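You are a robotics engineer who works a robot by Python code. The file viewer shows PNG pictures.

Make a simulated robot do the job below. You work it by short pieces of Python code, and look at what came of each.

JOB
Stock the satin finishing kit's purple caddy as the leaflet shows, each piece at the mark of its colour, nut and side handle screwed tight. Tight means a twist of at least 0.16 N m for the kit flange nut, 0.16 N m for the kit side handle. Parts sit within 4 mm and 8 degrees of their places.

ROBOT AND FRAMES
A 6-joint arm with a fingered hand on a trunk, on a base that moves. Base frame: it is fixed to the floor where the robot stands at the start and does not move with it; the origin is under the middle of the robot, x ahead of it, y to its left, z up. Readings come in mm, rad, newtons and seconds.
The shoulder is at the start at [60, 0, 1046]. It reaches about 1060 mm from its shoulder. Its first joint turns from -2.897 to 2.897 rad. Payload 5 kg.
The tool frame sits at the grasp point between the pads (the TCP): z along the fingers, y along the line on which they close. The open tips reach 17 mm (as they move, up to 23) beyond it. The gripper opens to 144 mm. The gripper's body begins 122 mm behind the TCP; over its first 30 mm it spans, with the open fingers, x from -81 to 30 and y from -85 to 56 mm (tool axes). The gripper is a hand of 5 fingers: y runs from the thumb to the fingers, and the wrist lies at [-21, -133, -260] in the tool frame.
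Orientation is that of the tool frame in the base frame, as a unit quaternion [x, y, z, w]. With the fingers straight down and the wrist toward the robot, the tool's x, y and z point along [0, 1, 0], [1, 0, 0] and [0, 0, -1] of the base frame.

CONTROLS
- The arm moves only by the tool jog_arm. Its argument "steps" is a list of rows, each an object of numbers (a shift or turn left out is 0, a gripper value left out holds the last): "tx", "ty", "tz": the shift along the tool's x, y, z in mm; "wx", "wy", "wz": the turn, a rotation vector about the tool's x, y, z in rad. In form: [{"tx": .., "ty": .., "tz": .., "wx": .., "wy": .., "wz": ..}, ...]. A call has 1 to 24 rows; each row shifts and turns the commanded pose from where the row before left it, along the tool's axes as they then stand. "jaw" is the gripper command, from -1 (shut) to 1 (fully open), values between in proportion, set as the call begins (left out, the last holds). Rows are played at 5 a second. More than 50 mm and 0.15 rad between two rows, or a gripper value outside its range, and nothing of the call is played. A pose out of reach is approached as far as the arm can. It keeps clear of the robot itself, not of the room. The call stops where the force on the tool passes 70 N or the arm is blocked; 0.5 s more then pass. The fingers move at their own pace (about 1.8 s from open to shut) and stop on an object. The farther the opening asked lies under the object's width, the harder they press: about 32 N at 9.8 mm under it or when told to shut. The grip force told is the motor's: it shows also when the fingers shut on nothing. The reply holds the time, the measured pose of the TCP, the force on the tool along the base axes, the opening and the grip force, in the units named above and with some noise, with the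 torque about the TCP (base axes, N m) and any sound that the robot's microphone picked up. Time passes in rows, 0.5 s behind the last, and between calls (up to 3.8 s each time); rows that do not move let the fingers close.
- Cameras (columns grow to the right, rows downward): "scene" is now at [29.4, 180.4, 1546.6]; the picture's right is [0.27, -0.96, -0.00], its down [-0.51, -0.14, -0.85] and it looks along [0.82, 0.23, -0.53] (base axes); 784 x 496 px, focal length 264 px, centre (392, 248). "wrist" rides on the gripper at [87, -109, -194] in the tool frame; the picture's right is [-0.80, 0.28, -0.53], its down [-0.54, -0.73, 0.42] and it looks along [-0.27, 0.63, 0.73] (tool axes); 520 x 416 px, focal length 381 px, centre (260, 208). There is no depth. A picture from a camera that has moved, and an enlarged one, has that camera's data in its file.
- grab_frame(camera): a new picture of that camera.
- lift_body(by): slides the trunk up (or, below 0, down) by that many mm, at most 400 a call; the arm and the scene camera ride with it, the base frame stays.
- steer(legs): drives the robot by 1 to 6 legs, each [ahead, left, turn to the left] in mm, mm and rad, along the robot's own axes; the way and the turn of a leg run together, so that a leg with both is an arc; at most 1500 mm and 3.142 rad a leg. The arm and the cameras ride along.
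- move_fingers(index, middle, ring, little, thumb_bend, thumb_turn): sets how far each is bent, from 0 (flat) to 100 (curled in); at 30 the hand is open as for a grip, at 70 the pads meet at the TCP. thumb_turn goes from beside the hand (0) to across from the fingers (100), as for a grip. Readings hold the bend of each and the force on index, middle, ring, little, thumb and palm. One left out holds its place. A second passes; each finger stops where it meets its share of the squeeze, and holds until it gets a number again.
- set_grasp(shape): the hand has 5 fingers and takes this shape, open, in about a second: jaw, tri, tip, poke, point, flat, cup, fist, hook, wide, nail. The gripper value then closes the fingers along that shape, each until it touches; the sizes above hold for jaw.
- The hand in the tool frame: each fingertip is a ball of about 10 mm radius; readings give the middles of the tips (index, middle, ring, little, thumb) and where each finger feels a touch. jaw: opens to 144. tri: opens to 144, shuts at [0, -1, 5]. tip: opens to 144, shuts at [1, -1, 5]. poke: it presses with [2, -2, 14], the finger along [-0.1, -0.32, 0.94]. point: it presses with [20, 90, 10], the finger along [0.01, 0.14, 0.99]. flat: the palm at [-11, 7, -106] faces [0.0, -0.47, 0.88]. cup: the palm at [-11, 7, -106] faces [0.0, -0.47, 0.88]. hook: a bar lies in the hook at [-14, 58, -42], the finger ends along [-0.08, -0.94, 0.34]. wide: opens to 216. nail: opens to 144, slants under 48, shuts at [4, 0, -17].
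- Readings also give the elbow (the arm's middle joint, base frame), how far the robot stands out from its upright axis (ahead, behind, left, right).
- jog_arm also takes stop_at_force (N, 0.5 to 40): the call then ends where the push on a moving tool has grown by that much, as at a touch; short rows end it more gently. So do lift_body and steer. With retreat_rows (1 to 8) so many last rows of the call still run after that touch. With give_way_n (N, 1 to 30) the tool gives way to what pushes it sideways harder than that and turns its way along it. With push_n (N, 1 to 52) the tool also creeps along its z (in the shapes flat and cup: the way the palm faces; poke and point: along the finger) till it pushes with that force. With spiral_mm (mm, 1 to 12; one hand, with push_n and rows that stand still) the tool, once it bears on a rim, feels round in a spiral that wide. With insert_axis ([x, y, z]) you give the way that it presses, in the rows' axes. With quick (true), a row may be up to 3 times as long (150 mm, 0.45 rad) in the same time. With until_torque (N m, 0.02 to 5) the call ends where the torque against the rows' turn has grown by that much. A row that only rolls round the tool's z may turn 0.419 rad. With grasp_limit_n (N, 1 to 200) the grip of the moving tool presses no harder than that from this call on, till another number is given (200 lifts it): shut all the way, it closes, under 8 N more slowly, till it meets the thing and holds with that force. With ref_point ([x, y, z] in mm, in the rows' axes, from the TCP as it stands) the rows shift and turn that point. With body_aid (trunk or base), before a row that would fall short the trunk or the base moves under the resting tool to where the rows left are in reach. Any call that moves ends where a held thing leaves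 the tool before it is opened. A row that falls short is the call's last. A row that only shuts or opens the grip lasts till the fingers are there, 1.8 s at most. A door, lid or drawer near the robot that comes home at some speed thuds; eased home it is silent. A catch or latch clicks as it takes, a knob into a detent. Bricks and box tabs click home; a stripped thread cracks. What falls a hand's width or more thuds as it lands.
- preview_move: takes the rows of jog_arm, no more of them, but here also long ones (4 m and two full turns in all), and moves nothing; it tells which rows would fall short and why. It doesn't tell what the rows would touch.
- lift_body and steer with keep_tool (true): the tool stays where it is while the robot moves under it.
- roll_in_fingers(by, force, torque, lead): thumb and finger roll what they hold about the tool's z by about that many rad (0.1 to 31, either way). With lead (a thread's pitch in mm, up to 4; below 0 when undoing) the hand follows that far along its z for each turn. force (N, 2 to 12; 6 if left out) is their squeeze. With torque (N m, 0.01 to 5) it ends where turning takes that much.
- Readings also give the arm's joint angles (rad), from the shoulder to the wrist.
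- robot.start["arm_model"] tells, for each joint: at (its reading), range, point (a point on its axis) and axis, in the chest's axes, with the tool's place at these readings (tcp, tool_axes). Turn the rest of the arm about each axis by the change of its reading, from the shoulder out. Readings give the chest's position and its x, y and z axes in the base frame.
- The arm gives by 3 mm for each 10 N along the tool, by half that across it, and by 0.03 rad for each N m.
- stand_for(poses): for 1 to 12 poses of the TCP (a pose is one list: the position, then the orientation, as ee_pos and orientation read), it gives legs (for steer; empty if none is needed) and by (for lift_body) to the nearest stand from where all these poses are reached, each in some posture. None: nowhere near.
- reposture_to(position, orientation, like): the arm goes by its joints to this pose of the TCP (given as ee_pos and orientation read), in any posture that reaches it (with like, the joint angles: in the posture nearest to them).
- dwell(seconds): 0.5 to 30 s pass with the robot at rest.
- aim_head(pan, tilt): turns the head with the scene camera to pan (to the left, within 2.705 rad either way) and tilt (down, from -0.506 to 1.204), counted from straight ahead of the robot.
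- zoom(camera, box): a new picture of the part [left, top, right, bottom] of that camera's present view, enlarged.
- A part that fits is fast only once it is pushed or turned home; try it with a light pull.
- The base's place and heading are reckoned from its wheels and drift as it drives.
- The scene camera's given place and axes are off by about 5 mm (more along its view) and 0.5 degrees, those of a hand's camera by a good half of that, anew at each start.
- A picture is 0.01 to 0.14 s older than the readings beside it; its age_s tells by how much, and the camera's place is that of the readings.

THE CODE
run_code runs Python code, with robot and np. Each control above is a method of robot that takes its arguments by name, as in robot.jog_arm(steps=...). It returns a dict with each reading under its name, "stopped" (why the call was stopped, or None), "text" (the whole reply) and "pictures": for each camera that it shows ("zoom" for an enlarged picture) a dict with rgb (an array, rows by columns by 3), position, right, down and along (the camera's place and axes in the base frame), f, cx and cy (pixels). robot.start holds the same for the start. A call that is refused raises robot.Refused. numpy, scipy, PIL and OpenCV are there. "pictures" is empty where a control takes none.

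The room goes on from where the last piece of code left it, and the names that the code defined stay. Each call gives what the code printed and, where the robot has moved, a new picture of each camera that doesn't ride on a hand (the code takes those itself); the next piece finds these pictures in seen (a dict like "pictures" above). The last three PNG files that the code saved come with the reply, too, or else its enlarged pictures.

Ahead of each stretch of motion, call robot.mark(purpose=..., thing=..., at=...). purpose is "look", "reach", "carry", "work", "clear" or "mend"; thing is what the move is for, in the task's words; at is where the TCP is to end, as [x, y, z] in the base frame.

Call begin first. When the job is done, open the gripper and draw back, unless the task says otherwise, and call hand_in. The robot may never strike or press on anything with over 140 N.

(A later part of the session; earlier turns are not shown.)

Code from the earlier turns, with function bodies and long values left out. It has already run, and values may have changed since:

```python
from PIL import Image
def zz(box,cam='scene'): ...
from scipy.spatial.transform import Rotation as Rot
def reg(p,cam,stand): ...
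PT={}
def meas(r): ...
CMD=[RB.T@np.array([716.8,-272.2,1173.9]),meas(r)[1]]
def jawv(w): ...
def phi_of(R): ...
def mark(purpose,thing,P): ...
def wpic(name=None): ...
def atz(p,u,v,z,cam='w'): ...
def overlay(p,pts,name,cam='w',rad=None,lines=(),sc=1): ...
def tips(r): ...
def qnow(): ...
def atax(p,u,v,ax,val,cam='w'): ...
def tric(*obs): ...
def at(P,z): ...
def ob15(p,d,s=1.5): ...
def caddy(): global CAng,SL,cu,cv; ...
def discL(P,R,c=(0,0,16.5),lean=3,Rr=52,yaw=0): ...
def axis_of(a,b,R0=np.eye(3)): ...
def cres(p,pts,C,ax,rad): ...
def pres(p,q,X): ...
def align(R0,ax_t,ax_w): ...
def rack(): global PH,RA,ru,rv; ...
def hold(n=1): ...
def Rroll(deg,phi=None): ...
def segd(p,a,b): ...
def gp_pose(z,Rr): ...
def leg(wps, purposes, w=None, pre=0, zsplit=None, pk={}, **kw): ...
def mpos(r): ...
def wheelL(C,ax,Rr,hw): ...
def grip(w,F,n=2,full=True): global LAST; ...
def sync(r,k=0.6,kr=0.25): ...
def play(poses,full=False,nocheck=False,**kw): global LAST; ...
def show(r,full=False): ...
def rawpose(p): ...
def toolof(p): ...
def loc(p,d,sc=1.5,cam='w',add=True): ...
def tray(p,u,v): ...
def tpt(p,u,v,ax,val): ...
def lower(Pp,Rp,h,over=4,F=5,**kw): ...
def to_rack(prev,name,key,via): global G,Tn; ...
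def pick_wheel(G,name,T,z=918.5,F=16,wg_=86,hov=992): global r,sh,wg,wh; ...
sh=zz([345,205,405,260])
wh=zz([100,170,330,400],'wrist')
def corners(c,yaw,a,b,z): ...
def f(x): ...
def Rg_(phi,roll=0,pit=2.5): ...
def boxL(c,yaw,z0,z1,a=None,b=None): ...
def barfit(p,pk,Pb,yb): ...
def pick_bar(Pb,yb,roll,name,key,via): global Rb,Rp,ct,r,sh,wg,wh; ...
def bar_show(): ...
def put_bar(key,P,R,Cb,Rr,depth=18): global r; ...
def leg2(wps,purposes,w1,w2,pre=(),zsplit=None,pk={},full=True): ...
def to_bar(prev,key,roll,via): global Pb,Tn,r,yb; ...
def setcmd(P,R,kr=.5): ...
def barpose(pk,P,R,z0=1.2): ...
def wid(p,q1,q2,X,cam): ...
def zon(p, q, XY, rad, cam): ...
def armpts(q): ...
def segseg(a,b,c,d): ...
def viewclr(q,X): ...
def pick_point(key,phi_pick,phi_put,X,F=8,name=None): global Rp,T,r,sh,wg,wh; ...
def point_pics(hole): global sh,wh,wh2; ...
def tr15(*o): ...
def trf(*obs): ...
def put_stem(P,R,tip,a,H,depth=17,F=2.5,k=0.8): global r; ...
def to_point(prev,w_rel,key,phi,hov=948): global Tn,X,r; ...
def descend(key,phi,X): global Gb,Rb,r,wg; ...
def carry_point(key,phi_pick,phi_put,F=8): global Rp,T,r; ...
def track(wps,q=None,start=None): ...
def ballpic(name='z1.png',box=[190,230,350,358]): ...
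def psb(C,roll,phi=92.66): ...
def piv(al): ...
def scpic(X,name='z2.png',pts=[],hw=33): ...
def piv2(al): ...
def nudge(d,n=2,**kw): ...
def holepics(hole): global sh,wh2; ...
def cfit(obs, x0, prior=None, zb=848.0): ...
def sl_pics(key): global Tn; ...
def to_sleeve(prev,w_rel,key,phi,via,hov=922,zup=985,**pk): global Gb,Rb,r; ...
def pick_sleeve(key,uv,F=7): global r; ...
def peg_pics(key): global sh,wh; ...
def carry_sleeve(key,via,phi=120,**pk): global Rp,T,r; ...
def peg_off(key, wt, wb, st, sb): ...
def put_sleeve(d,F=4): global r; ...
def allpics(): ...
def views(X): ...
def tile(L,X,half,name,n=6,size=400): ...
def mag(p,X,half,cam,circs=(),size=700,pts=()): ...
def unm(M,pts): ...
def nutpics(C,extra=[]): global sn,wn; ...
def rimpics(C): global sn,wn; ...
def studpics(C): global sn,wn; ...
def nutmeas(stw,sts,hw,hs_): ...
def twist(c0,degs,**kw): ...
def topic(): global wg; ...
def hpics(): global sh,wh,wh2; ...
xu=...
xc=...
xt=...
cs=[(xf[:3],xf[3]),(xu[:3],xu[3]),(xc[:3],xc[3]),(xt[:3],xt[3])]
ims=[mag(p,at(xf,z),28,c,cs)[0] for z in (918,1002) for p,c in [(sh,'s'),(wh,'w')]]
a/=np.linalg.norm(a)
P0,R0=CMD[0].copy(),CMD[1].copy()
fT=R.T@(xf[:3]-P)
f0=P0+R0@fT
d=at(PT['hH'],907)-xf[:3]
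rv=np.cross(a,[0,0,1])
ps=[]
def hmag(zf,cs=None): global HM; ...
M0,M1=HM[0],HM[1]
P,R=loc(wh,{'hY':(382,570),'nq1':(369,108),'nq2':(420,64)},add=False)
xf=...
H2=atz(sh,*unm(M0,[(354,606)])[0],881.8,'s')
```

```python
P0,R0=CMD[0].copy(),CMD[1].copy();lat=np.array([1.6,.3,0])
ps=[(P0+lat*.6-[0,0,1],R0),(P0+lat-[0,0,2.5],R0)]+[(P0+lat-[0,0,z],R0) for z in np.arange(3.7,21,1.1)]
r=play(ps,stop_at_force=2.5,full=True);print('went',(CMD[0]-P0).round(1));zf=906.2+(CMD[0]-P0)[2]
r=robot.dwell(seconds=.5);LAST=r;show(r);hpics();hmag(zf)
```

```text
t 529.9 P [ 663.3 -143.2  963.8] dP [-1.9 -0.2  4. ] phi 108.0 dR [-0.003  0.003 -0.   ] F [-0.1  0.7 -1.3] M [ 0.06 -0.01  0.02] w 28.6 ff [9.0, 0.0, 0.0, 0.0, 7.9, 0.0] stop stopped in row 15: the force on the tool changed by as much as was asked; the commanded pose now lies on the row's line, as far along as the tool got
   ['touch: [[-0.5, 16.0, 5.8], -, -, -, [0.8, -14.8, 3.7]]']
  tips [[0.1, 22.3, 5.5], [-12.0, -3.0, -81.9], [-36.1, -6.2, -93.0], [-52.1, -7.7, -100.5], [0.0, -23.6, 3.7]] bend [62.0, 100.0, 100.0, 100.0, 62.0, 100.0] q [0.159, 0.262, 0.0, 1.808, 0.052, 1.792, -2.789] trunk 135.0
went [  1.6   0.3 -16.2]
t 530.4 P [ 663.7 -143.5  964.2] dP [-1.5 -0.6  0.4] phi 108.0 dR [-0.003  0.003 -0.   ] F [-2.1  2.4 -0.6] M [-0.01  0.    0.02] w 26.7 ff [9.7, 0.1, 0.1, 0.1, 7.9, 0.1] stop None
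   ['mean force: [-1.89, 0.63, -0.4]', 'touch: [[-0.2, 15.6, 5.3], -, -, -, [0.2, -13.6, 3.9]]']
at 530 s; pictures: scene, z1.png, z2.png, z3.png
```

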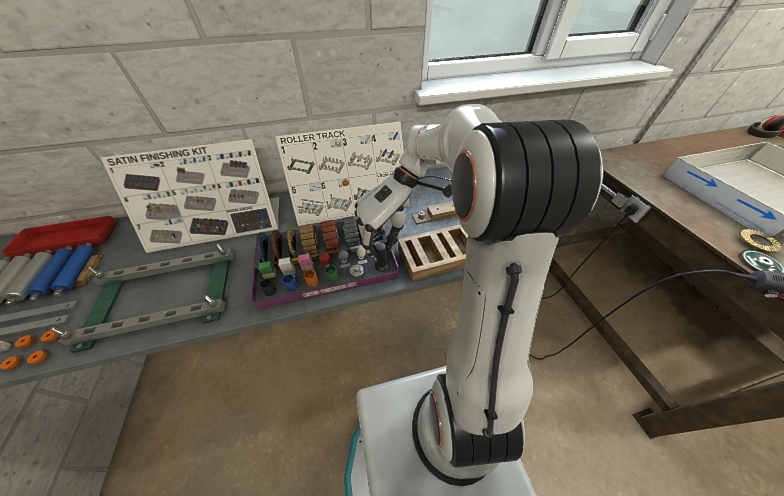

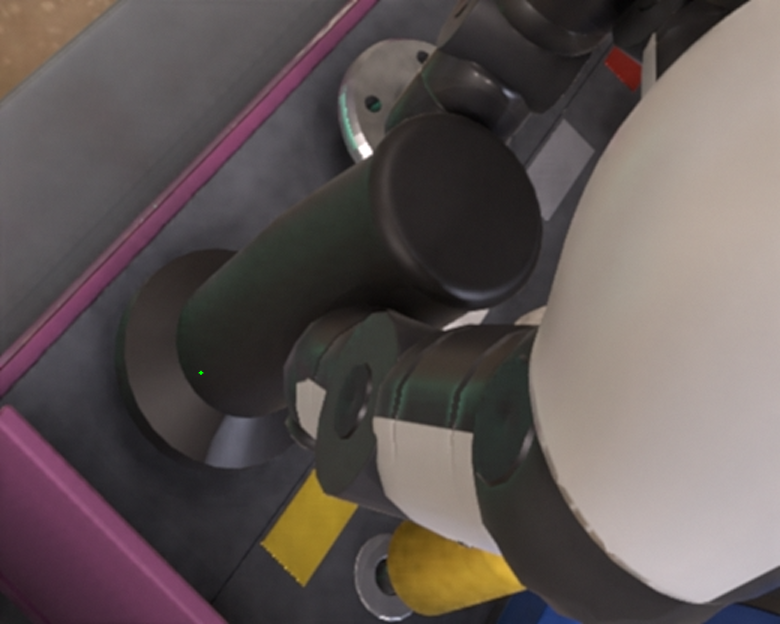

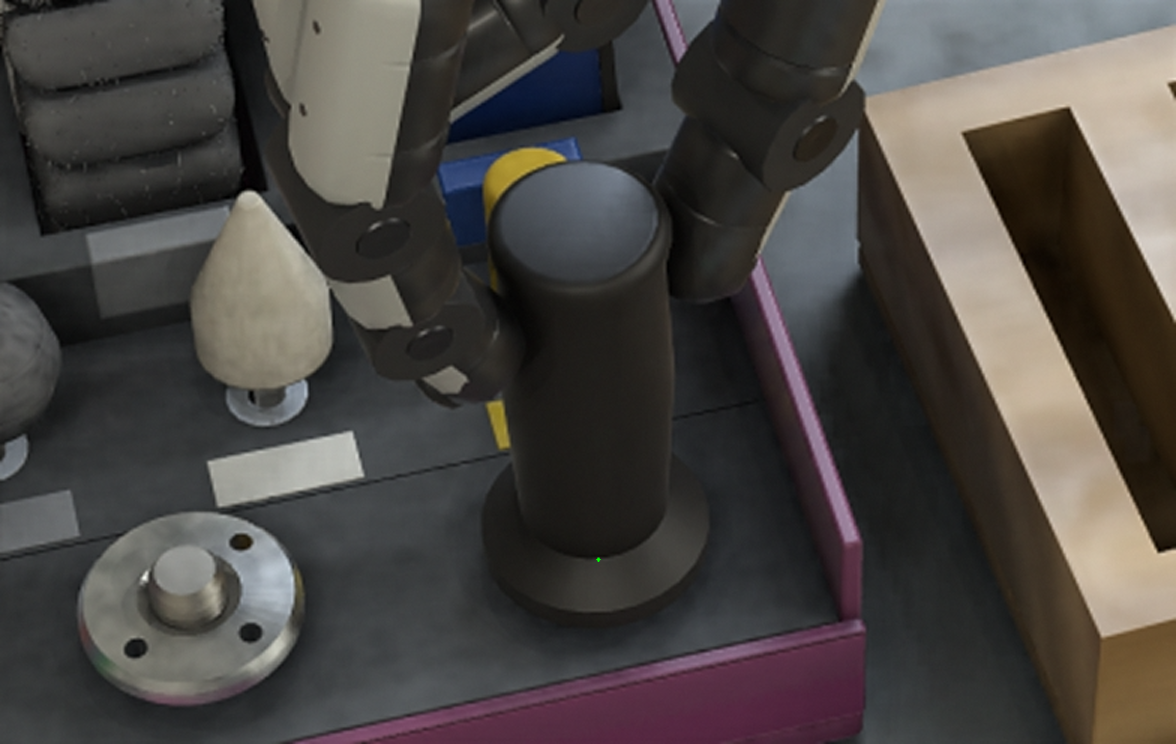

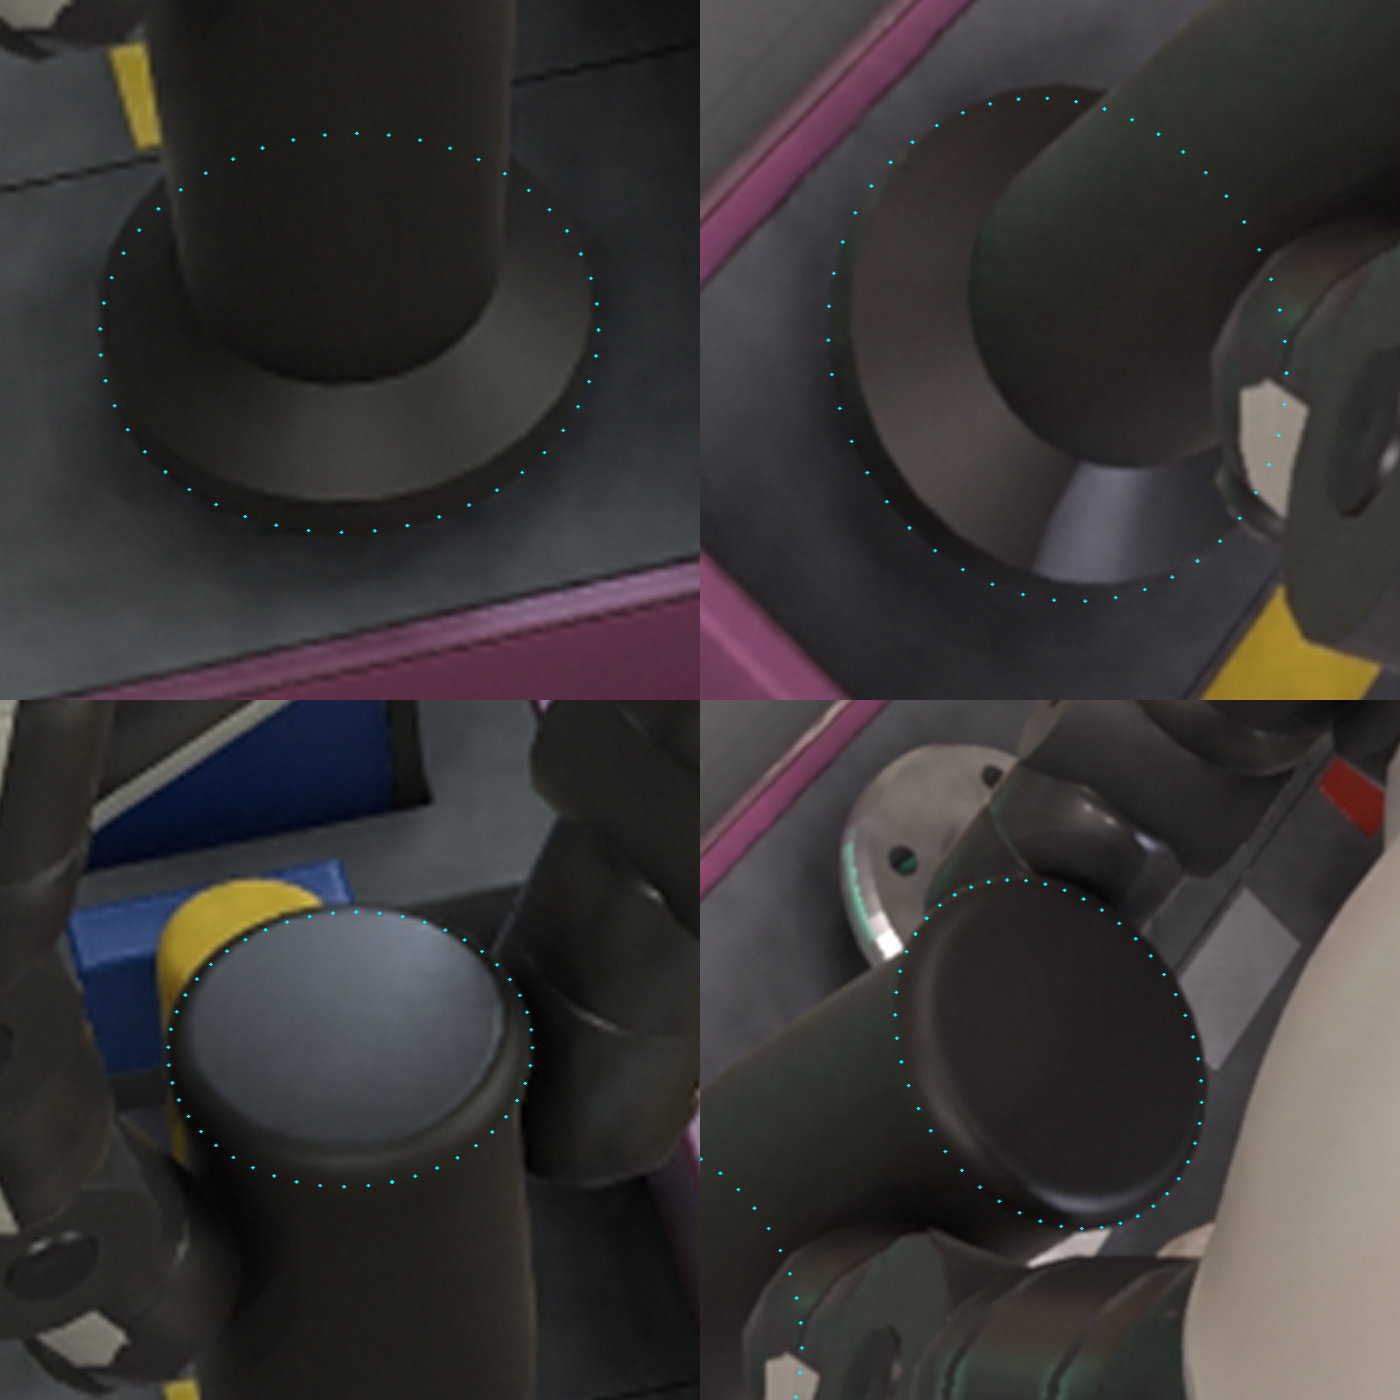

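```python
mark('work','kit side handle',CMD[0]-[0,0,5])
r=nudge([-.6,.5,-.3],1,grasp_limit_n=200,jaw=jawv(24))
r=robot.roll_in_fingers(by=9.0,force=6,torque=0.26,lead=2.0);LAST=r;show(r,True)
hpics();hmag(886)
```

```text
t 531.1 P [ 663.2 -143.1  964. ] dP [-1.4 -0.7  0.5] phi 108.0 dR [-0.003  0.003 -0.   ] F [-1.4 -0.3 -1.2] M [-0.03  0.02  0.02] w 28.1 ff [7.7, 0.0, 0.0, 0.0, 7.3, 0.1] stop None
   ['touch: [[0.6, 16.0, 5.2], -, -, -, [0.4, -14.6, 4.4]]']
t 557.4 P [ 663.8 -143.4  963.6] dP [-0.8 -0.9  0.1] phi 108.0 dR [-0.003  0.003 -0.   ] F [ 0.8  0.3 -0.5] M [ 0.03 -0.01 -0.02] w 36.4 ff [0.0, 0.0, 0.0, 0.1, 0.0, 0.0] stop None
   ['fingers rolled: 8.954', 'strokes: 13']
  tips [[5.8, 26.7, 6.0], [-11.9, -4.2, -72.4], [-35.1, -8.2, -84.6], [-51.0, -10.1, -91.7], [-5.5, -27.3, 4.1]] bend [61.0, 95.0, 97.0, 98.0, 61.0, 100.0] q [0.157, 0.264, 0.0, 1.812, 0.056, 1.785, -2.787] trunk 135.0
at 557 s; pictures: scene, z1.png, z2.png, z3.png
```

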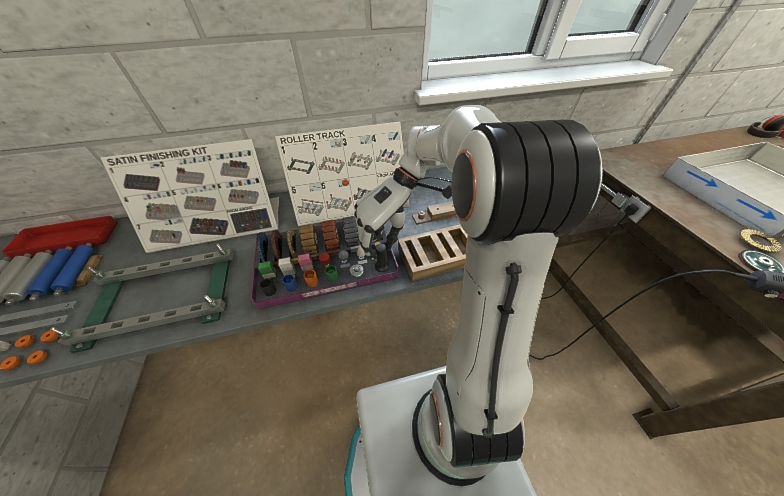

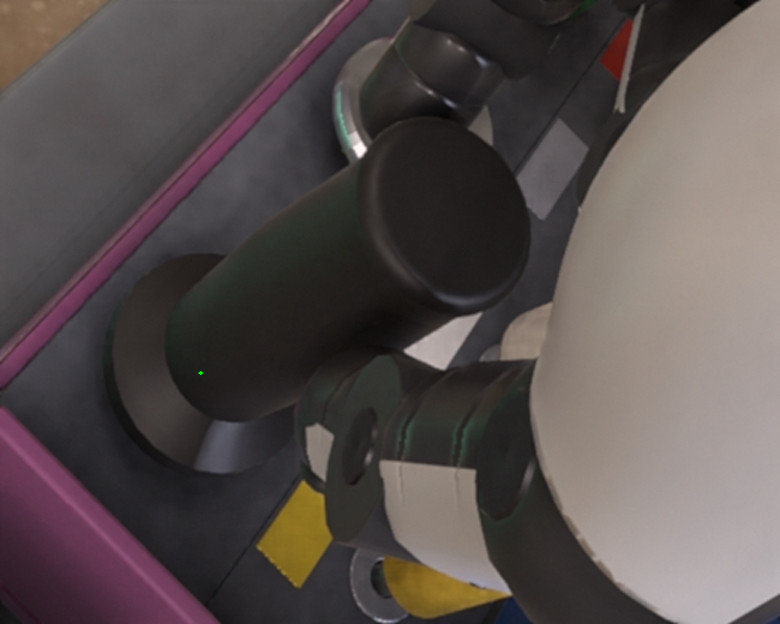

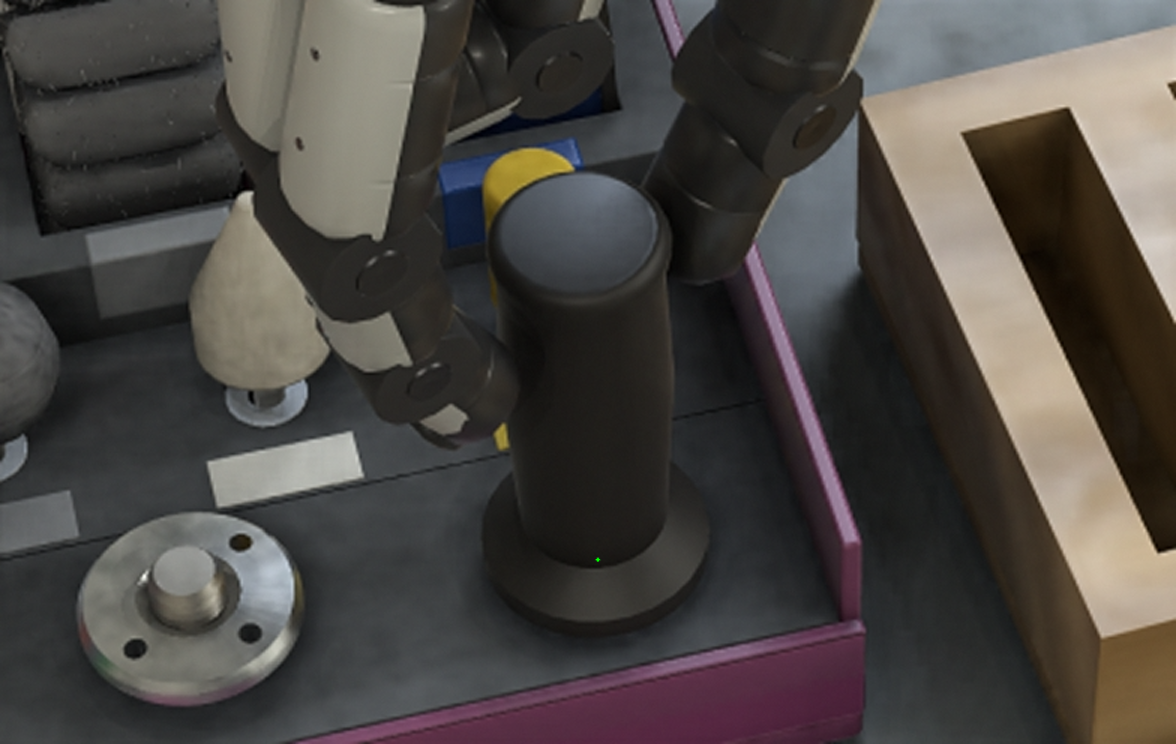

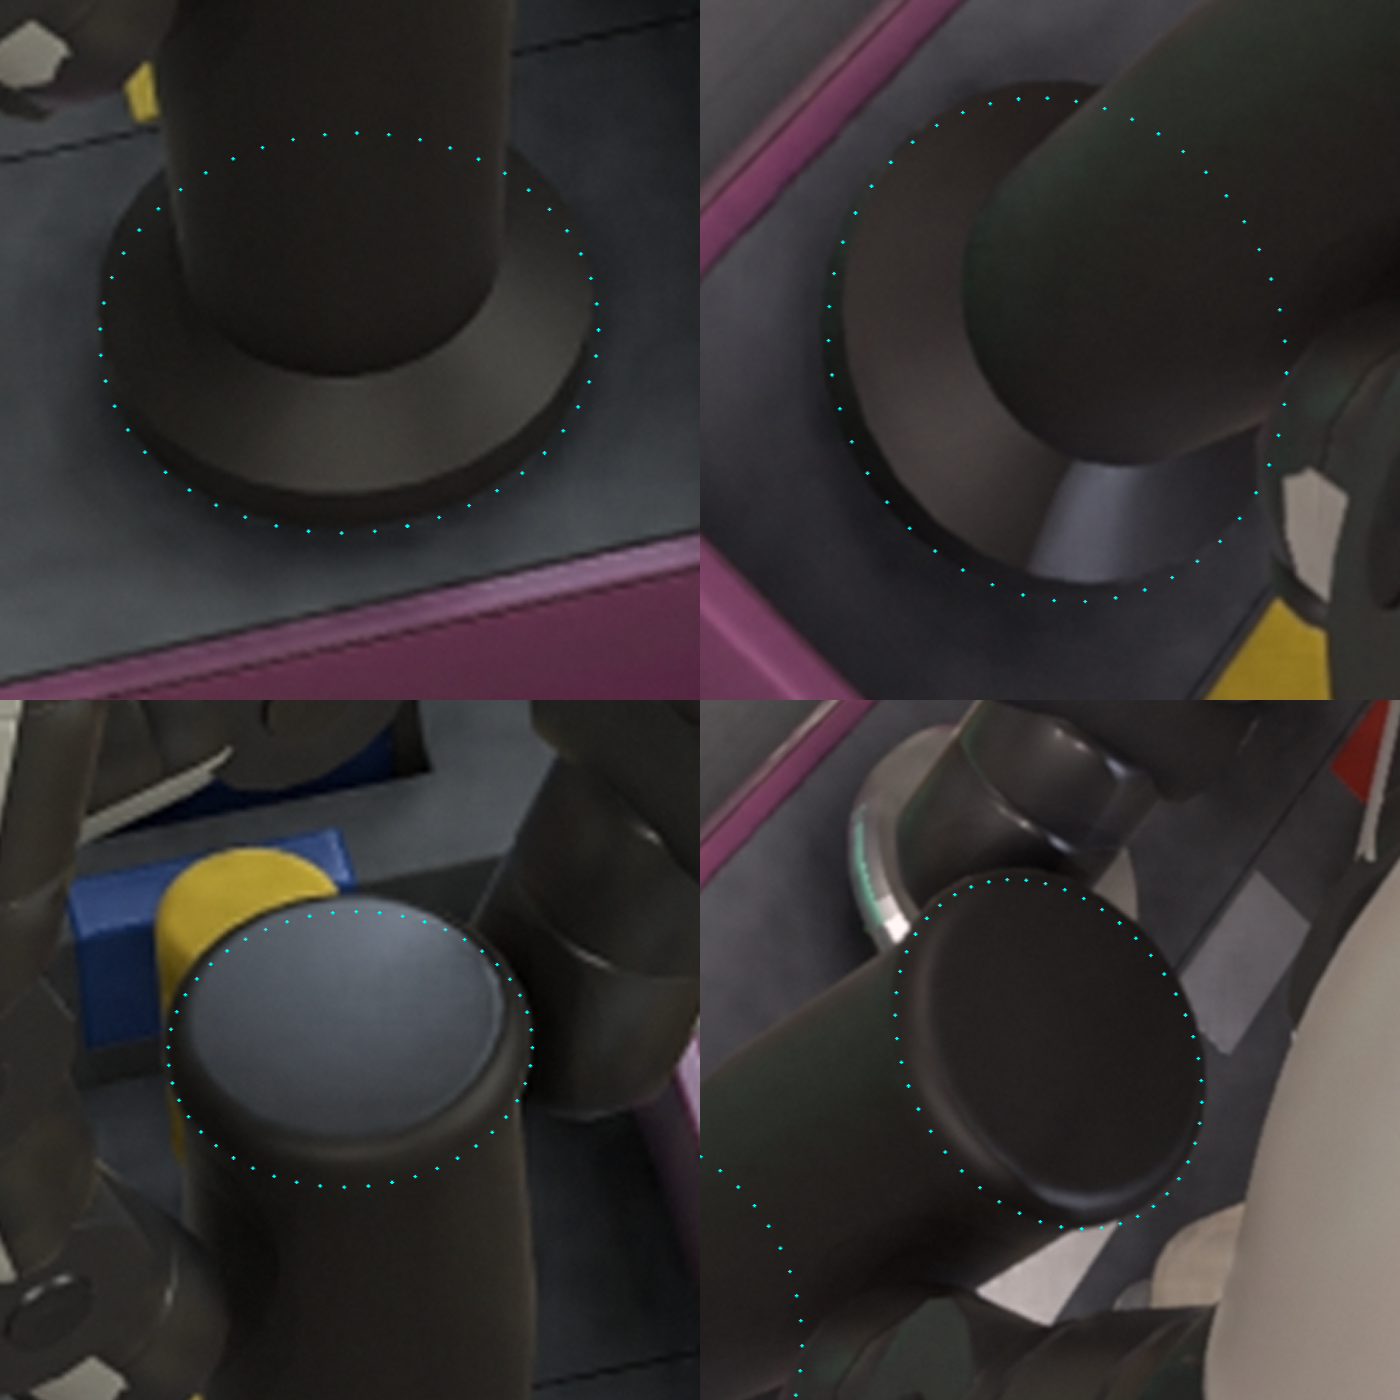

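```python
r=robot.roll_in_fingers(by=12.0,force=7,torque=0.26,lead=2.0);LAST=r;show(r,True)
hpics();hmag(885)
```

```text
t 626.7 P [ 660.5 -150.7  962.6] dP [-4.1 -8.2 -0.9] phi 70.8 dR [ 0.005 -0.008  0.649] F [-0.   0.4  0.1] M [-0.01  0.    0.  ] w 56.0 ff [0.1, 0.0, 0.0, 0.1, 0.0, 0.1] stop None
   ['mean force: [-0.56, 0.34, -0.53]', 'fingers rolled: 12.008', 'strokes: 16']
  tips [[0.2, 38.3, 6.5], [-11.5, -4.7, -66.8], [-35.8, -10.3, -78.9], [-52.2, -12.1, -88.5], [0.7, -38.8, 3.1]] bend [54.0, 93.0, 95.0, 96.0, 55.0, 100.0] q [0.243, 0.038, 0.0, 2.082, 0.396, 1.344, -2.236] trunk 135.0
at 627 s; pictures: scene, z1.png, z2.png, z3.png
```

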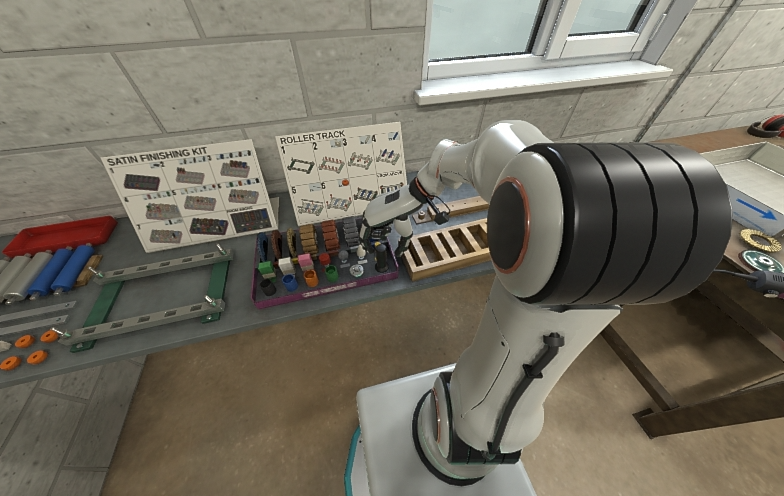

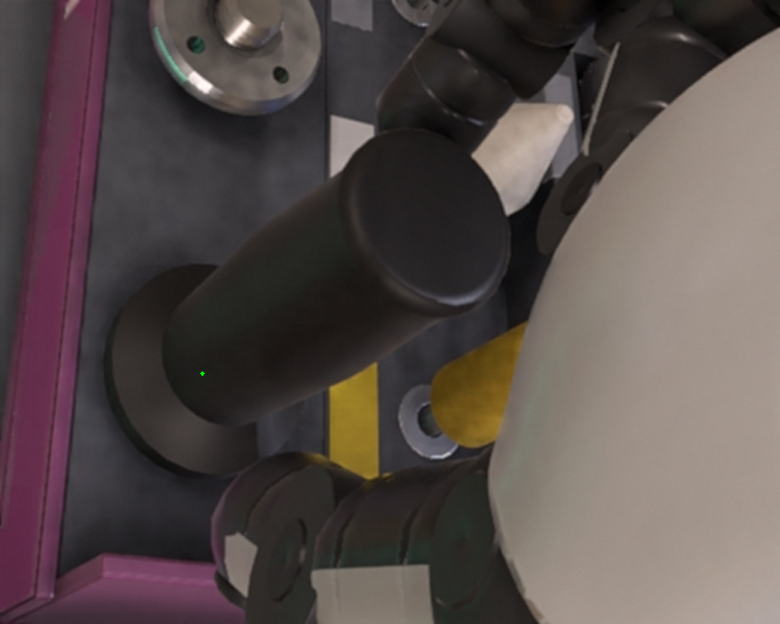

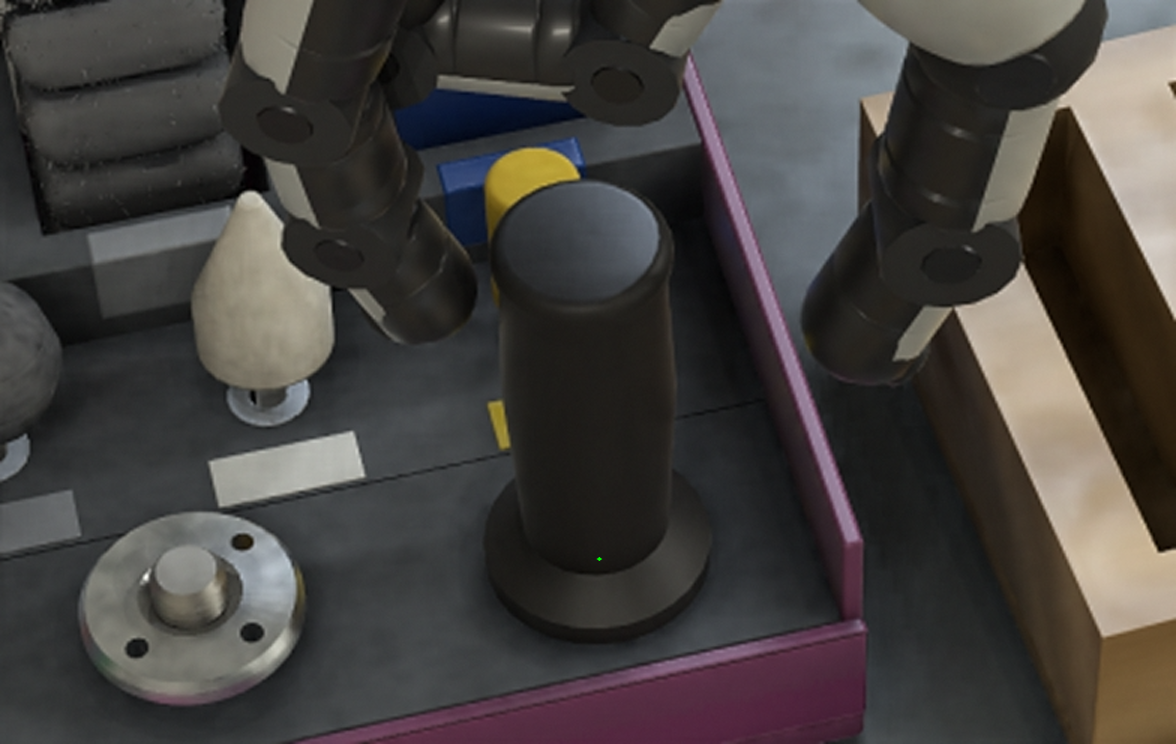

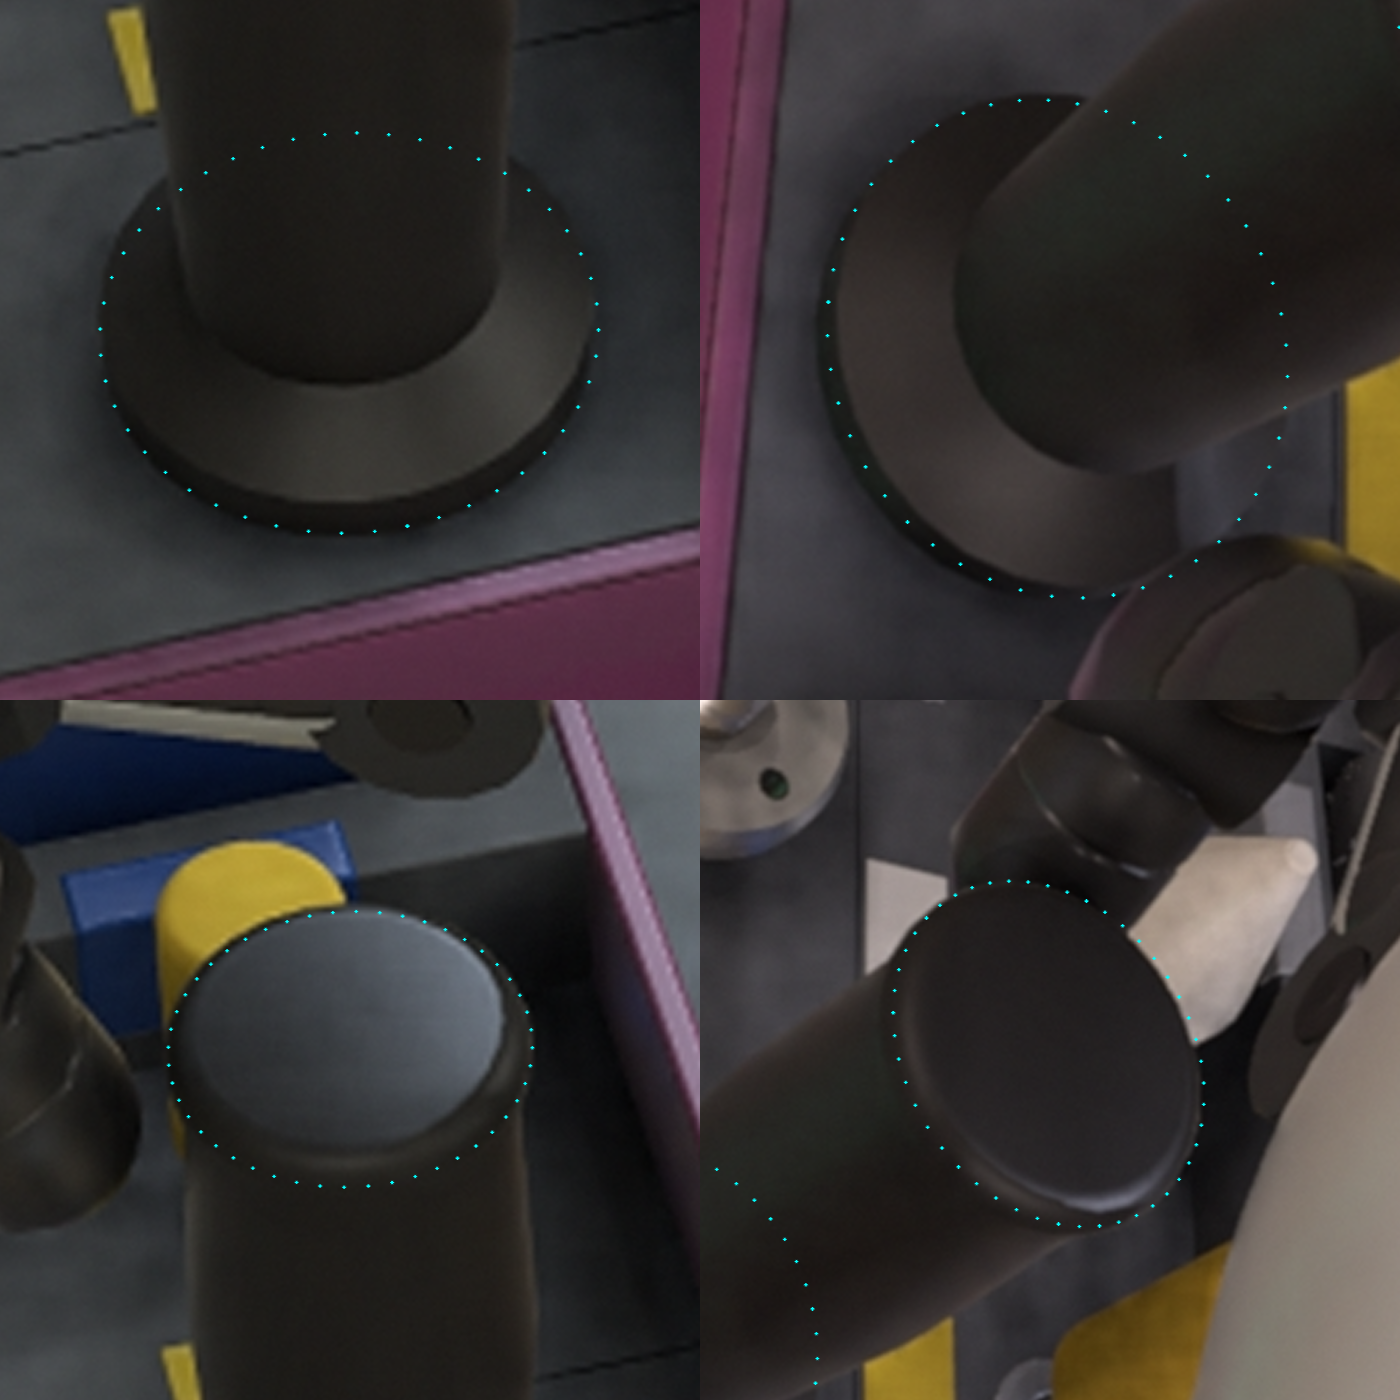

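```python
PT['nq3']=np.array([673.3,-77.1,897.2])
CMD[:]=meas(r);P,R=loc(wh,{'hY':(429,421),'nq1':(197,45),'nq3':(281,74)},add=False);setcmd(P,R)
Rn=Rg_(phi_of(CMD[1]));Ch=at(PT['hH'],954);Tt=Ch-Rn@np.array([0,-.7,5.1]);P0,R0=CMD[0].copy(),CMD[1].copy()
mark('work','kit side handle',Tt)
r=play([(P0+(Tt-P0)*.6,Rn),(Tt,Rn)],jaw=jawv(44),full=True);topic()
```

```text
loc shift [ 0.6495 -0.3695  0.009   0.0003  0.0004 -0.001 ] res 1.0
tool [ 662.  -151.   962.8] vs CMD [ 1.5 -0.4  0.2] [-0.0011  0.0004 -0.0032]
t 627.6 P [ 663.6 -141.2  960.7] dP [-0.7 -0.6  1.6] phi 70.9 dR [ 0.002 -0.001 -0.001] F [0.8 0.2 0. ] M [-0.01  0.01  0.02] w 44.6 ff [0.1, 0.0, 0.1, 0.1, 0.0, 0.0] stop None
  tips [[0.9, 29.0, 4.8], [-11.8, -6.0, -68.4], [-36.2, -10.5, -79.6], [-51.0, -12.3, -89.7], [0.8, -29.1, 2.5]] bend [59.0, 94.0, 96.0, 97.0, 58.0, 100.0] q [0.215, 0.014, 0.0, 2.115, 0.44, 1.274, -2.232] trunk 135.0
at 628 s; pictures: scene, z1.png
```

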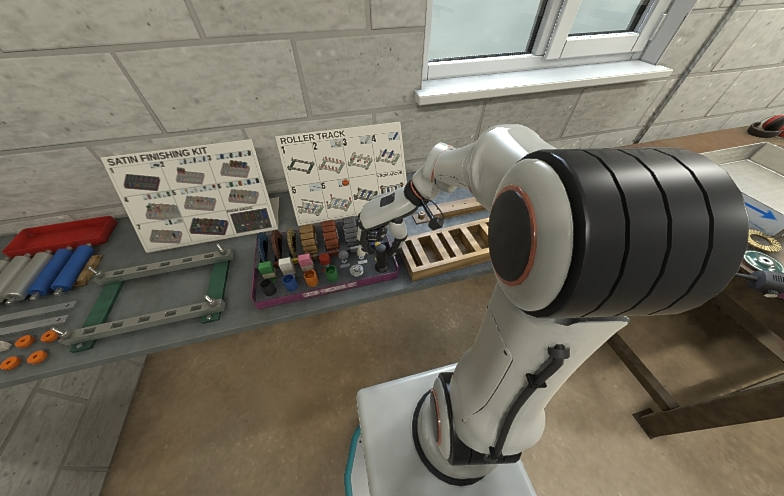

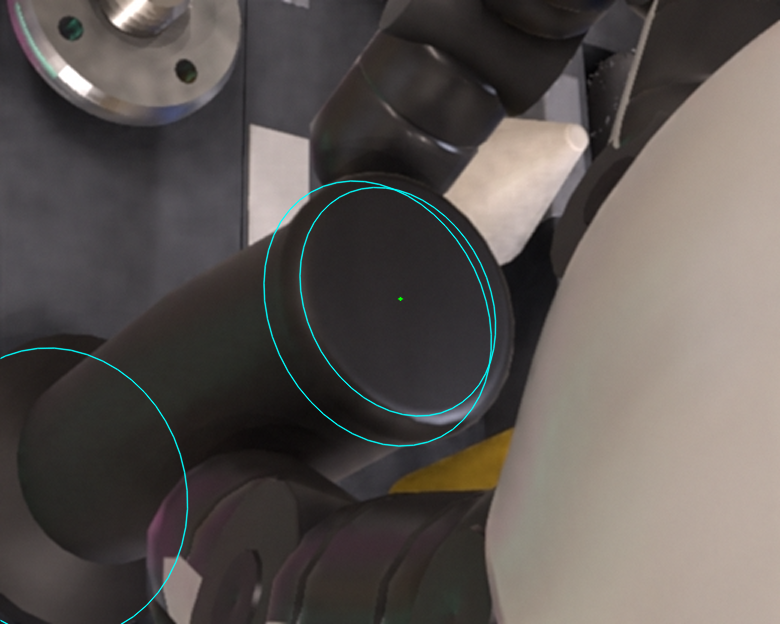

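```python
r=grip(10,28,n=4);assert r['finger forces'][0]>8
c0=CMD[0]+CMD[1]@np.array([0,-.7,5.1])
r=twist(c0,np.arange(1.5,36.1,1.5),until_torque=.25)
r=robot.dwell(seconds=.5);LAST=r;show(r,True);topic()
```

```text
t 629.2 P [ 662.8 -142.7  959.7] dP [-1.5 -2.2  0.6] phi 70.9 dR [ 0.002 -0.001 -0.001] F [-1.  -2.7 -0.5] M [-0.06  0.04  0.01] w 26.6 ff [23.9, 0.1, 0.0, 0.0, 26.1, 0.1] stop None
   ['mean force: [0.1, -1.38, 0.11]', 'touch: [[0.5, 15.4, 3.8], -, -, -, [0.1, -16.0, 4.0]]']
  tips [[0.2, 21.3, 4.6], [-12.2, -5.0, -79.6], [-35.1, -9.2, -89.5], [-52.1, -9.1, -97.3], [0.5, -24.5, 3.8]] bend [64.0, 99.0, 100.0, 100.0, 63.0, 100.0] q [0.215, 0.014, 0.0, 2.117, 0.44, 1.272, -2.232] trunk 135.0
t 631.9 P [ 661.8 -141.5  959.2] dP [-2.7 -0.7  0.1] phi 58.8 dR [ 0.004  0.02  -0.417] F [-1.1 -1.2  1.6] M [0.01 0.07 0.27] w 24.8 ff [25.1, 0.0, 0.0, 0.0, 27.1, 0.1] stop stopped in row 9: the torque grew by the amount asked; the commanded pose is now the measured one
   ['touch: [[0.1, 14.0, 4.2], -, -, -, [-4.2, -15.4, 4.7]]']
  tips [[0.8, 21.2, 4.4], [-12.1, -3.1, -84.0], [-36.1, -6.1, -92.6], [-52.6, -7.4, -100.2], [-4.0, -24.2, 3.7]] bend [64.0, 100.0, 100.0, 100.0, 63.0, 100.0] q [0.209, -0.07, 0.0, 2.208, 0.536, 1.107, -2.033] trunk 135.0
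t 632.4 P [ 662.  -141.5  959.1] dP [-2.4 -0.9 -0. ] phi 58.9 dR [ 0.004  0.003 -0.002] F [-0.2 -1.8  1.4] M [0.   0.03 0.31] w 25.3 ff [25.1, 0.0, 0.1, 0.1, 27.4, 0.1] stop None
   ['mean force: [-0.18, -2.1, 1.01]', 'touch: [[0.4, 14.6, 3.6], -, -, -, [-3.3, -15.5, 4.4]]']
  tips [[0.8, 21.2, 4.4], [-12.1, -3.1, -84.0], [-36.1, -6.1, -92.6], [-52.6, -7.4, -100.2], [-4.0, -24.2, 3.7]] bend [64.0, 100.0, 100.0, 100.0, 63.0, 100.0] q [0.209, -0.07, 0.0, 2.208, 0.536, 1.107, -2.033] trunk 135.0
at 632 s; pictures: scene, z1.png
```

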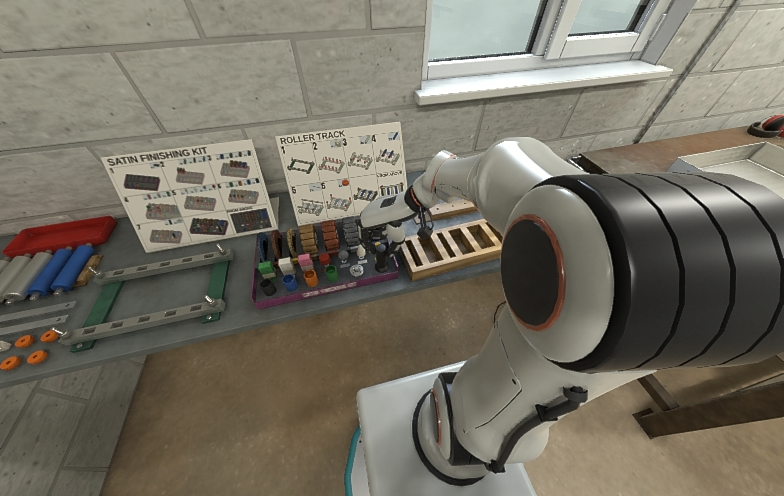

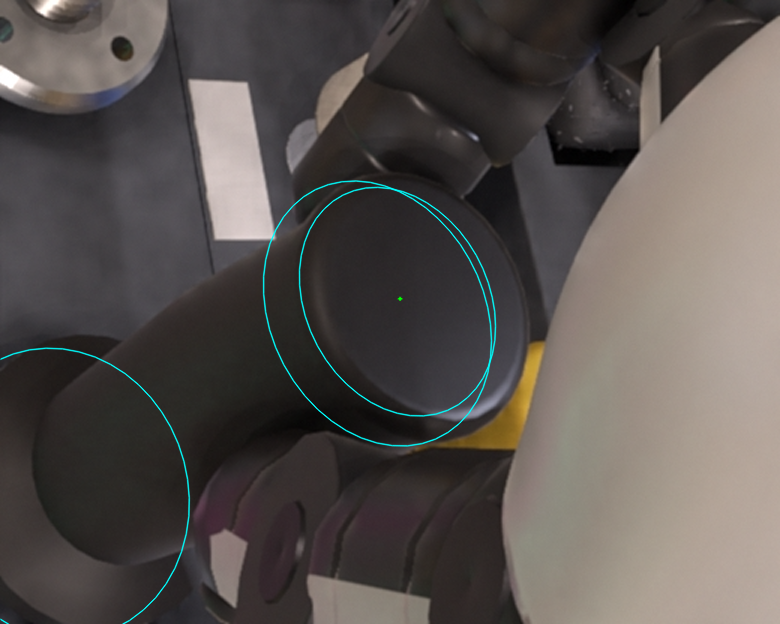

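```python
sync(LAST,.5,0);P0,R0=CMD[0].copy(),CMD[1].copy();E=np.array([690,-290,1100.])
pre=[(P0+[0,0,.3],R0),(P0+[0,0,1],R0),(P0+[0,0,6],R0)]
r=leg2([(at(P0,1035),R0),(E,Rg_(66))],[('clear','kit side handle',at(P0,1035)),('clear','kit side handle',E)],52,110,pre=pre,zsplit=1005,pk=dict(blend=45,vstart=14))
f1=zz([240,215,330,312]);f2=zz([315,205,405,302]);reg(f1,'s',1);reg(f2,'s',1)
overlay(f1,[],'z1.png','s',sc=1.5);overlay(f2,[],'z2.png','s',sc=1.5);wF=wpic('z3.png')
```

```text
t 635.0 P [ 657.3 -141.1 1018.5] dP [-6.   0.6 -1.5] phi 58.4 dR [ 0.003 -0.001  0.006] F [ 0.2 -0.5 -0.4] M [ 0.    0.   -0.01] w 53.7 ff [0.0, 0.0, 0.0, 0.1, 0.0, 0.1] stop None
t 636.5 P [ 688.4 -292.  1097.4] dP [-1.6 -2.  -2.6] phi 65.9 dR [-0.     0.006  0.002] F [-0.5  0.  -0.2] M [-0.    0.02  0.01] w 109.1 ff [0.1, 0.0, 0.0, 0.0, 0.1, 0.0] stop None
  tips [[-0.4, 65.0, 5.5], [-11.8, -5.9, -67.0], [-36.7, -10.4, -79.2], [-52.2, -10.3, -88.4], [0.7, -67.2, 4.0]] bend [39.0, 93.0, 95.0, 96.0, 40.0, 99.0] q [0.515, 0.089, 0.0, 1.679, 0.129, 1.794, -2.332] trunk 135.0
at 636 s; pictures: scene, z1.png, z2.png, z3.png
```

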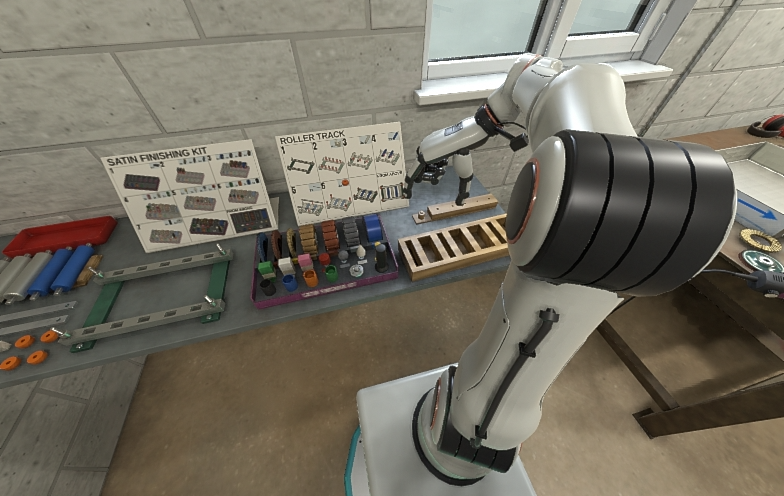

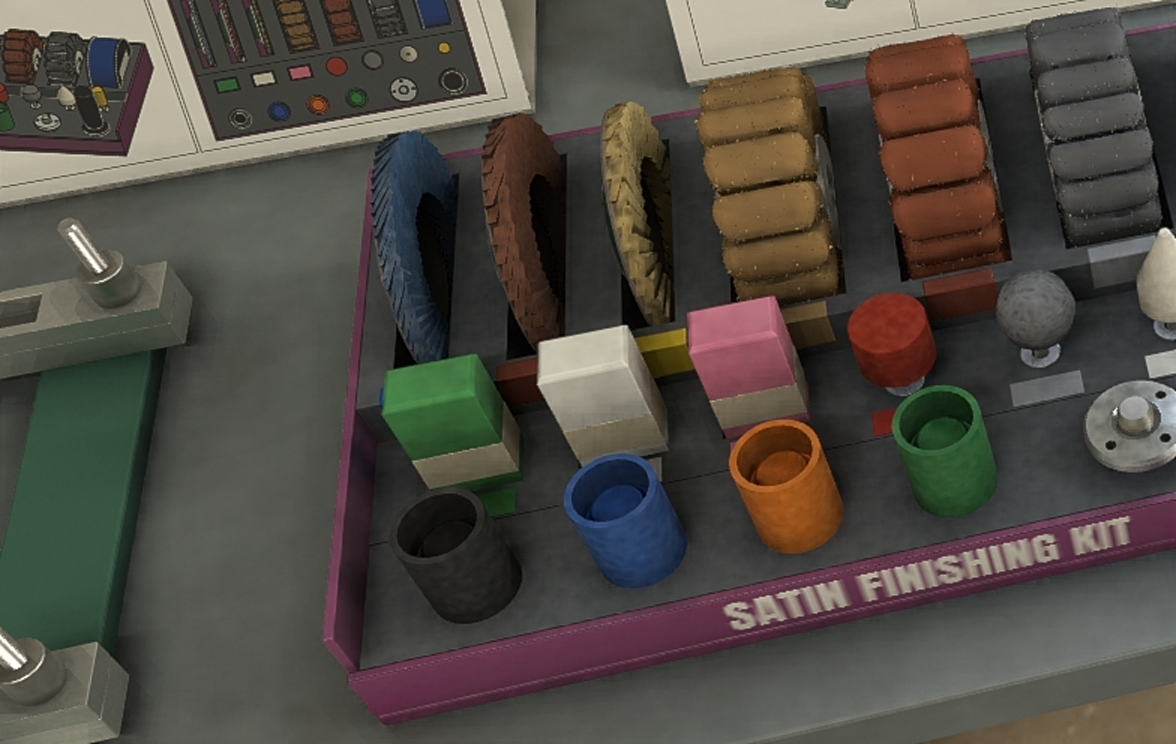

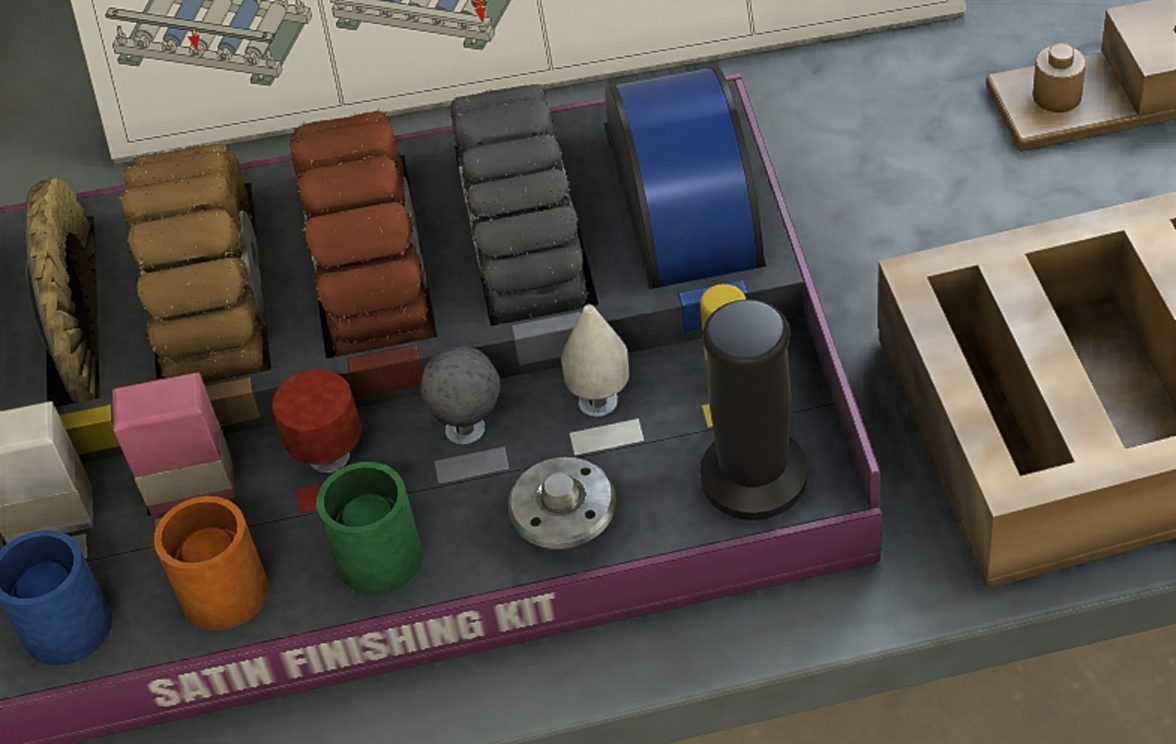

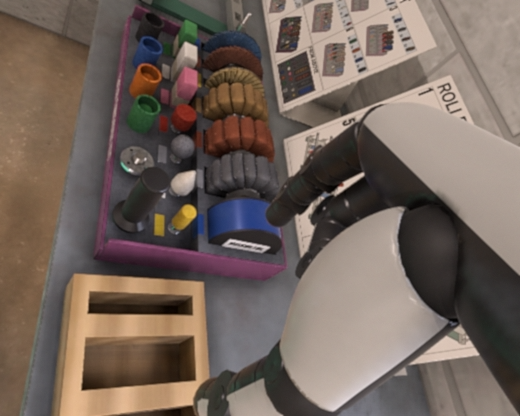

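```python
d1=zz([250,222,310,268]);reg(d1,'s',1);overlay(d1,[PT[n] for n in ['s1BR','s1FL','s1FR','s2BR','s2FL','s2FR','s3BR','s3FL','s3FR']],'z1.png','s',sc=1.5)
d2=zz([185,20,285,100],'wrist');reg(d2,'w',1);overlay(d2,[],'z2.png',sc=1.5)
VD=[v for v in views(np.array([805,155,930.])) if v[2]=='w'];print([v[:4] for v in VD[:20]])
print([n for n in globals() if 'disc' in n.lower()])
```

```text
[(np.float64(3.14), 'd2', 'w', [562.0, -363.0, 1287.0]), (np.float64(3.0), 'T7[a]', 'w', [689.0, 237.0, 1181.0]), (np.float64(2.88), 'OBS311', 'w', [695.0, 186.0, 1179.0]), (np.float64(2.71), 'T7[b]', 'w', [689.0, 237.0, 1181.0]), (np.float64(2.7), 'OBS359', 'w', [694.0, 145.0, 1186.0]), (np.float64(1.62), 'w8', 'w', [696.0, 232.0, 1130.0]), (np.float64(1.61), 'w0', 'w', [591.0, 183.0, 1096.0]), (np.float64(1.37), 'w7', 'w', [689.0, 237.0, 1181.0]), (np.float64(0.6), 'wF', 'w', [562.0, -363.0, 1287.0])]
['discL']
at 636 s; pictures: z1.png, z2.png
```

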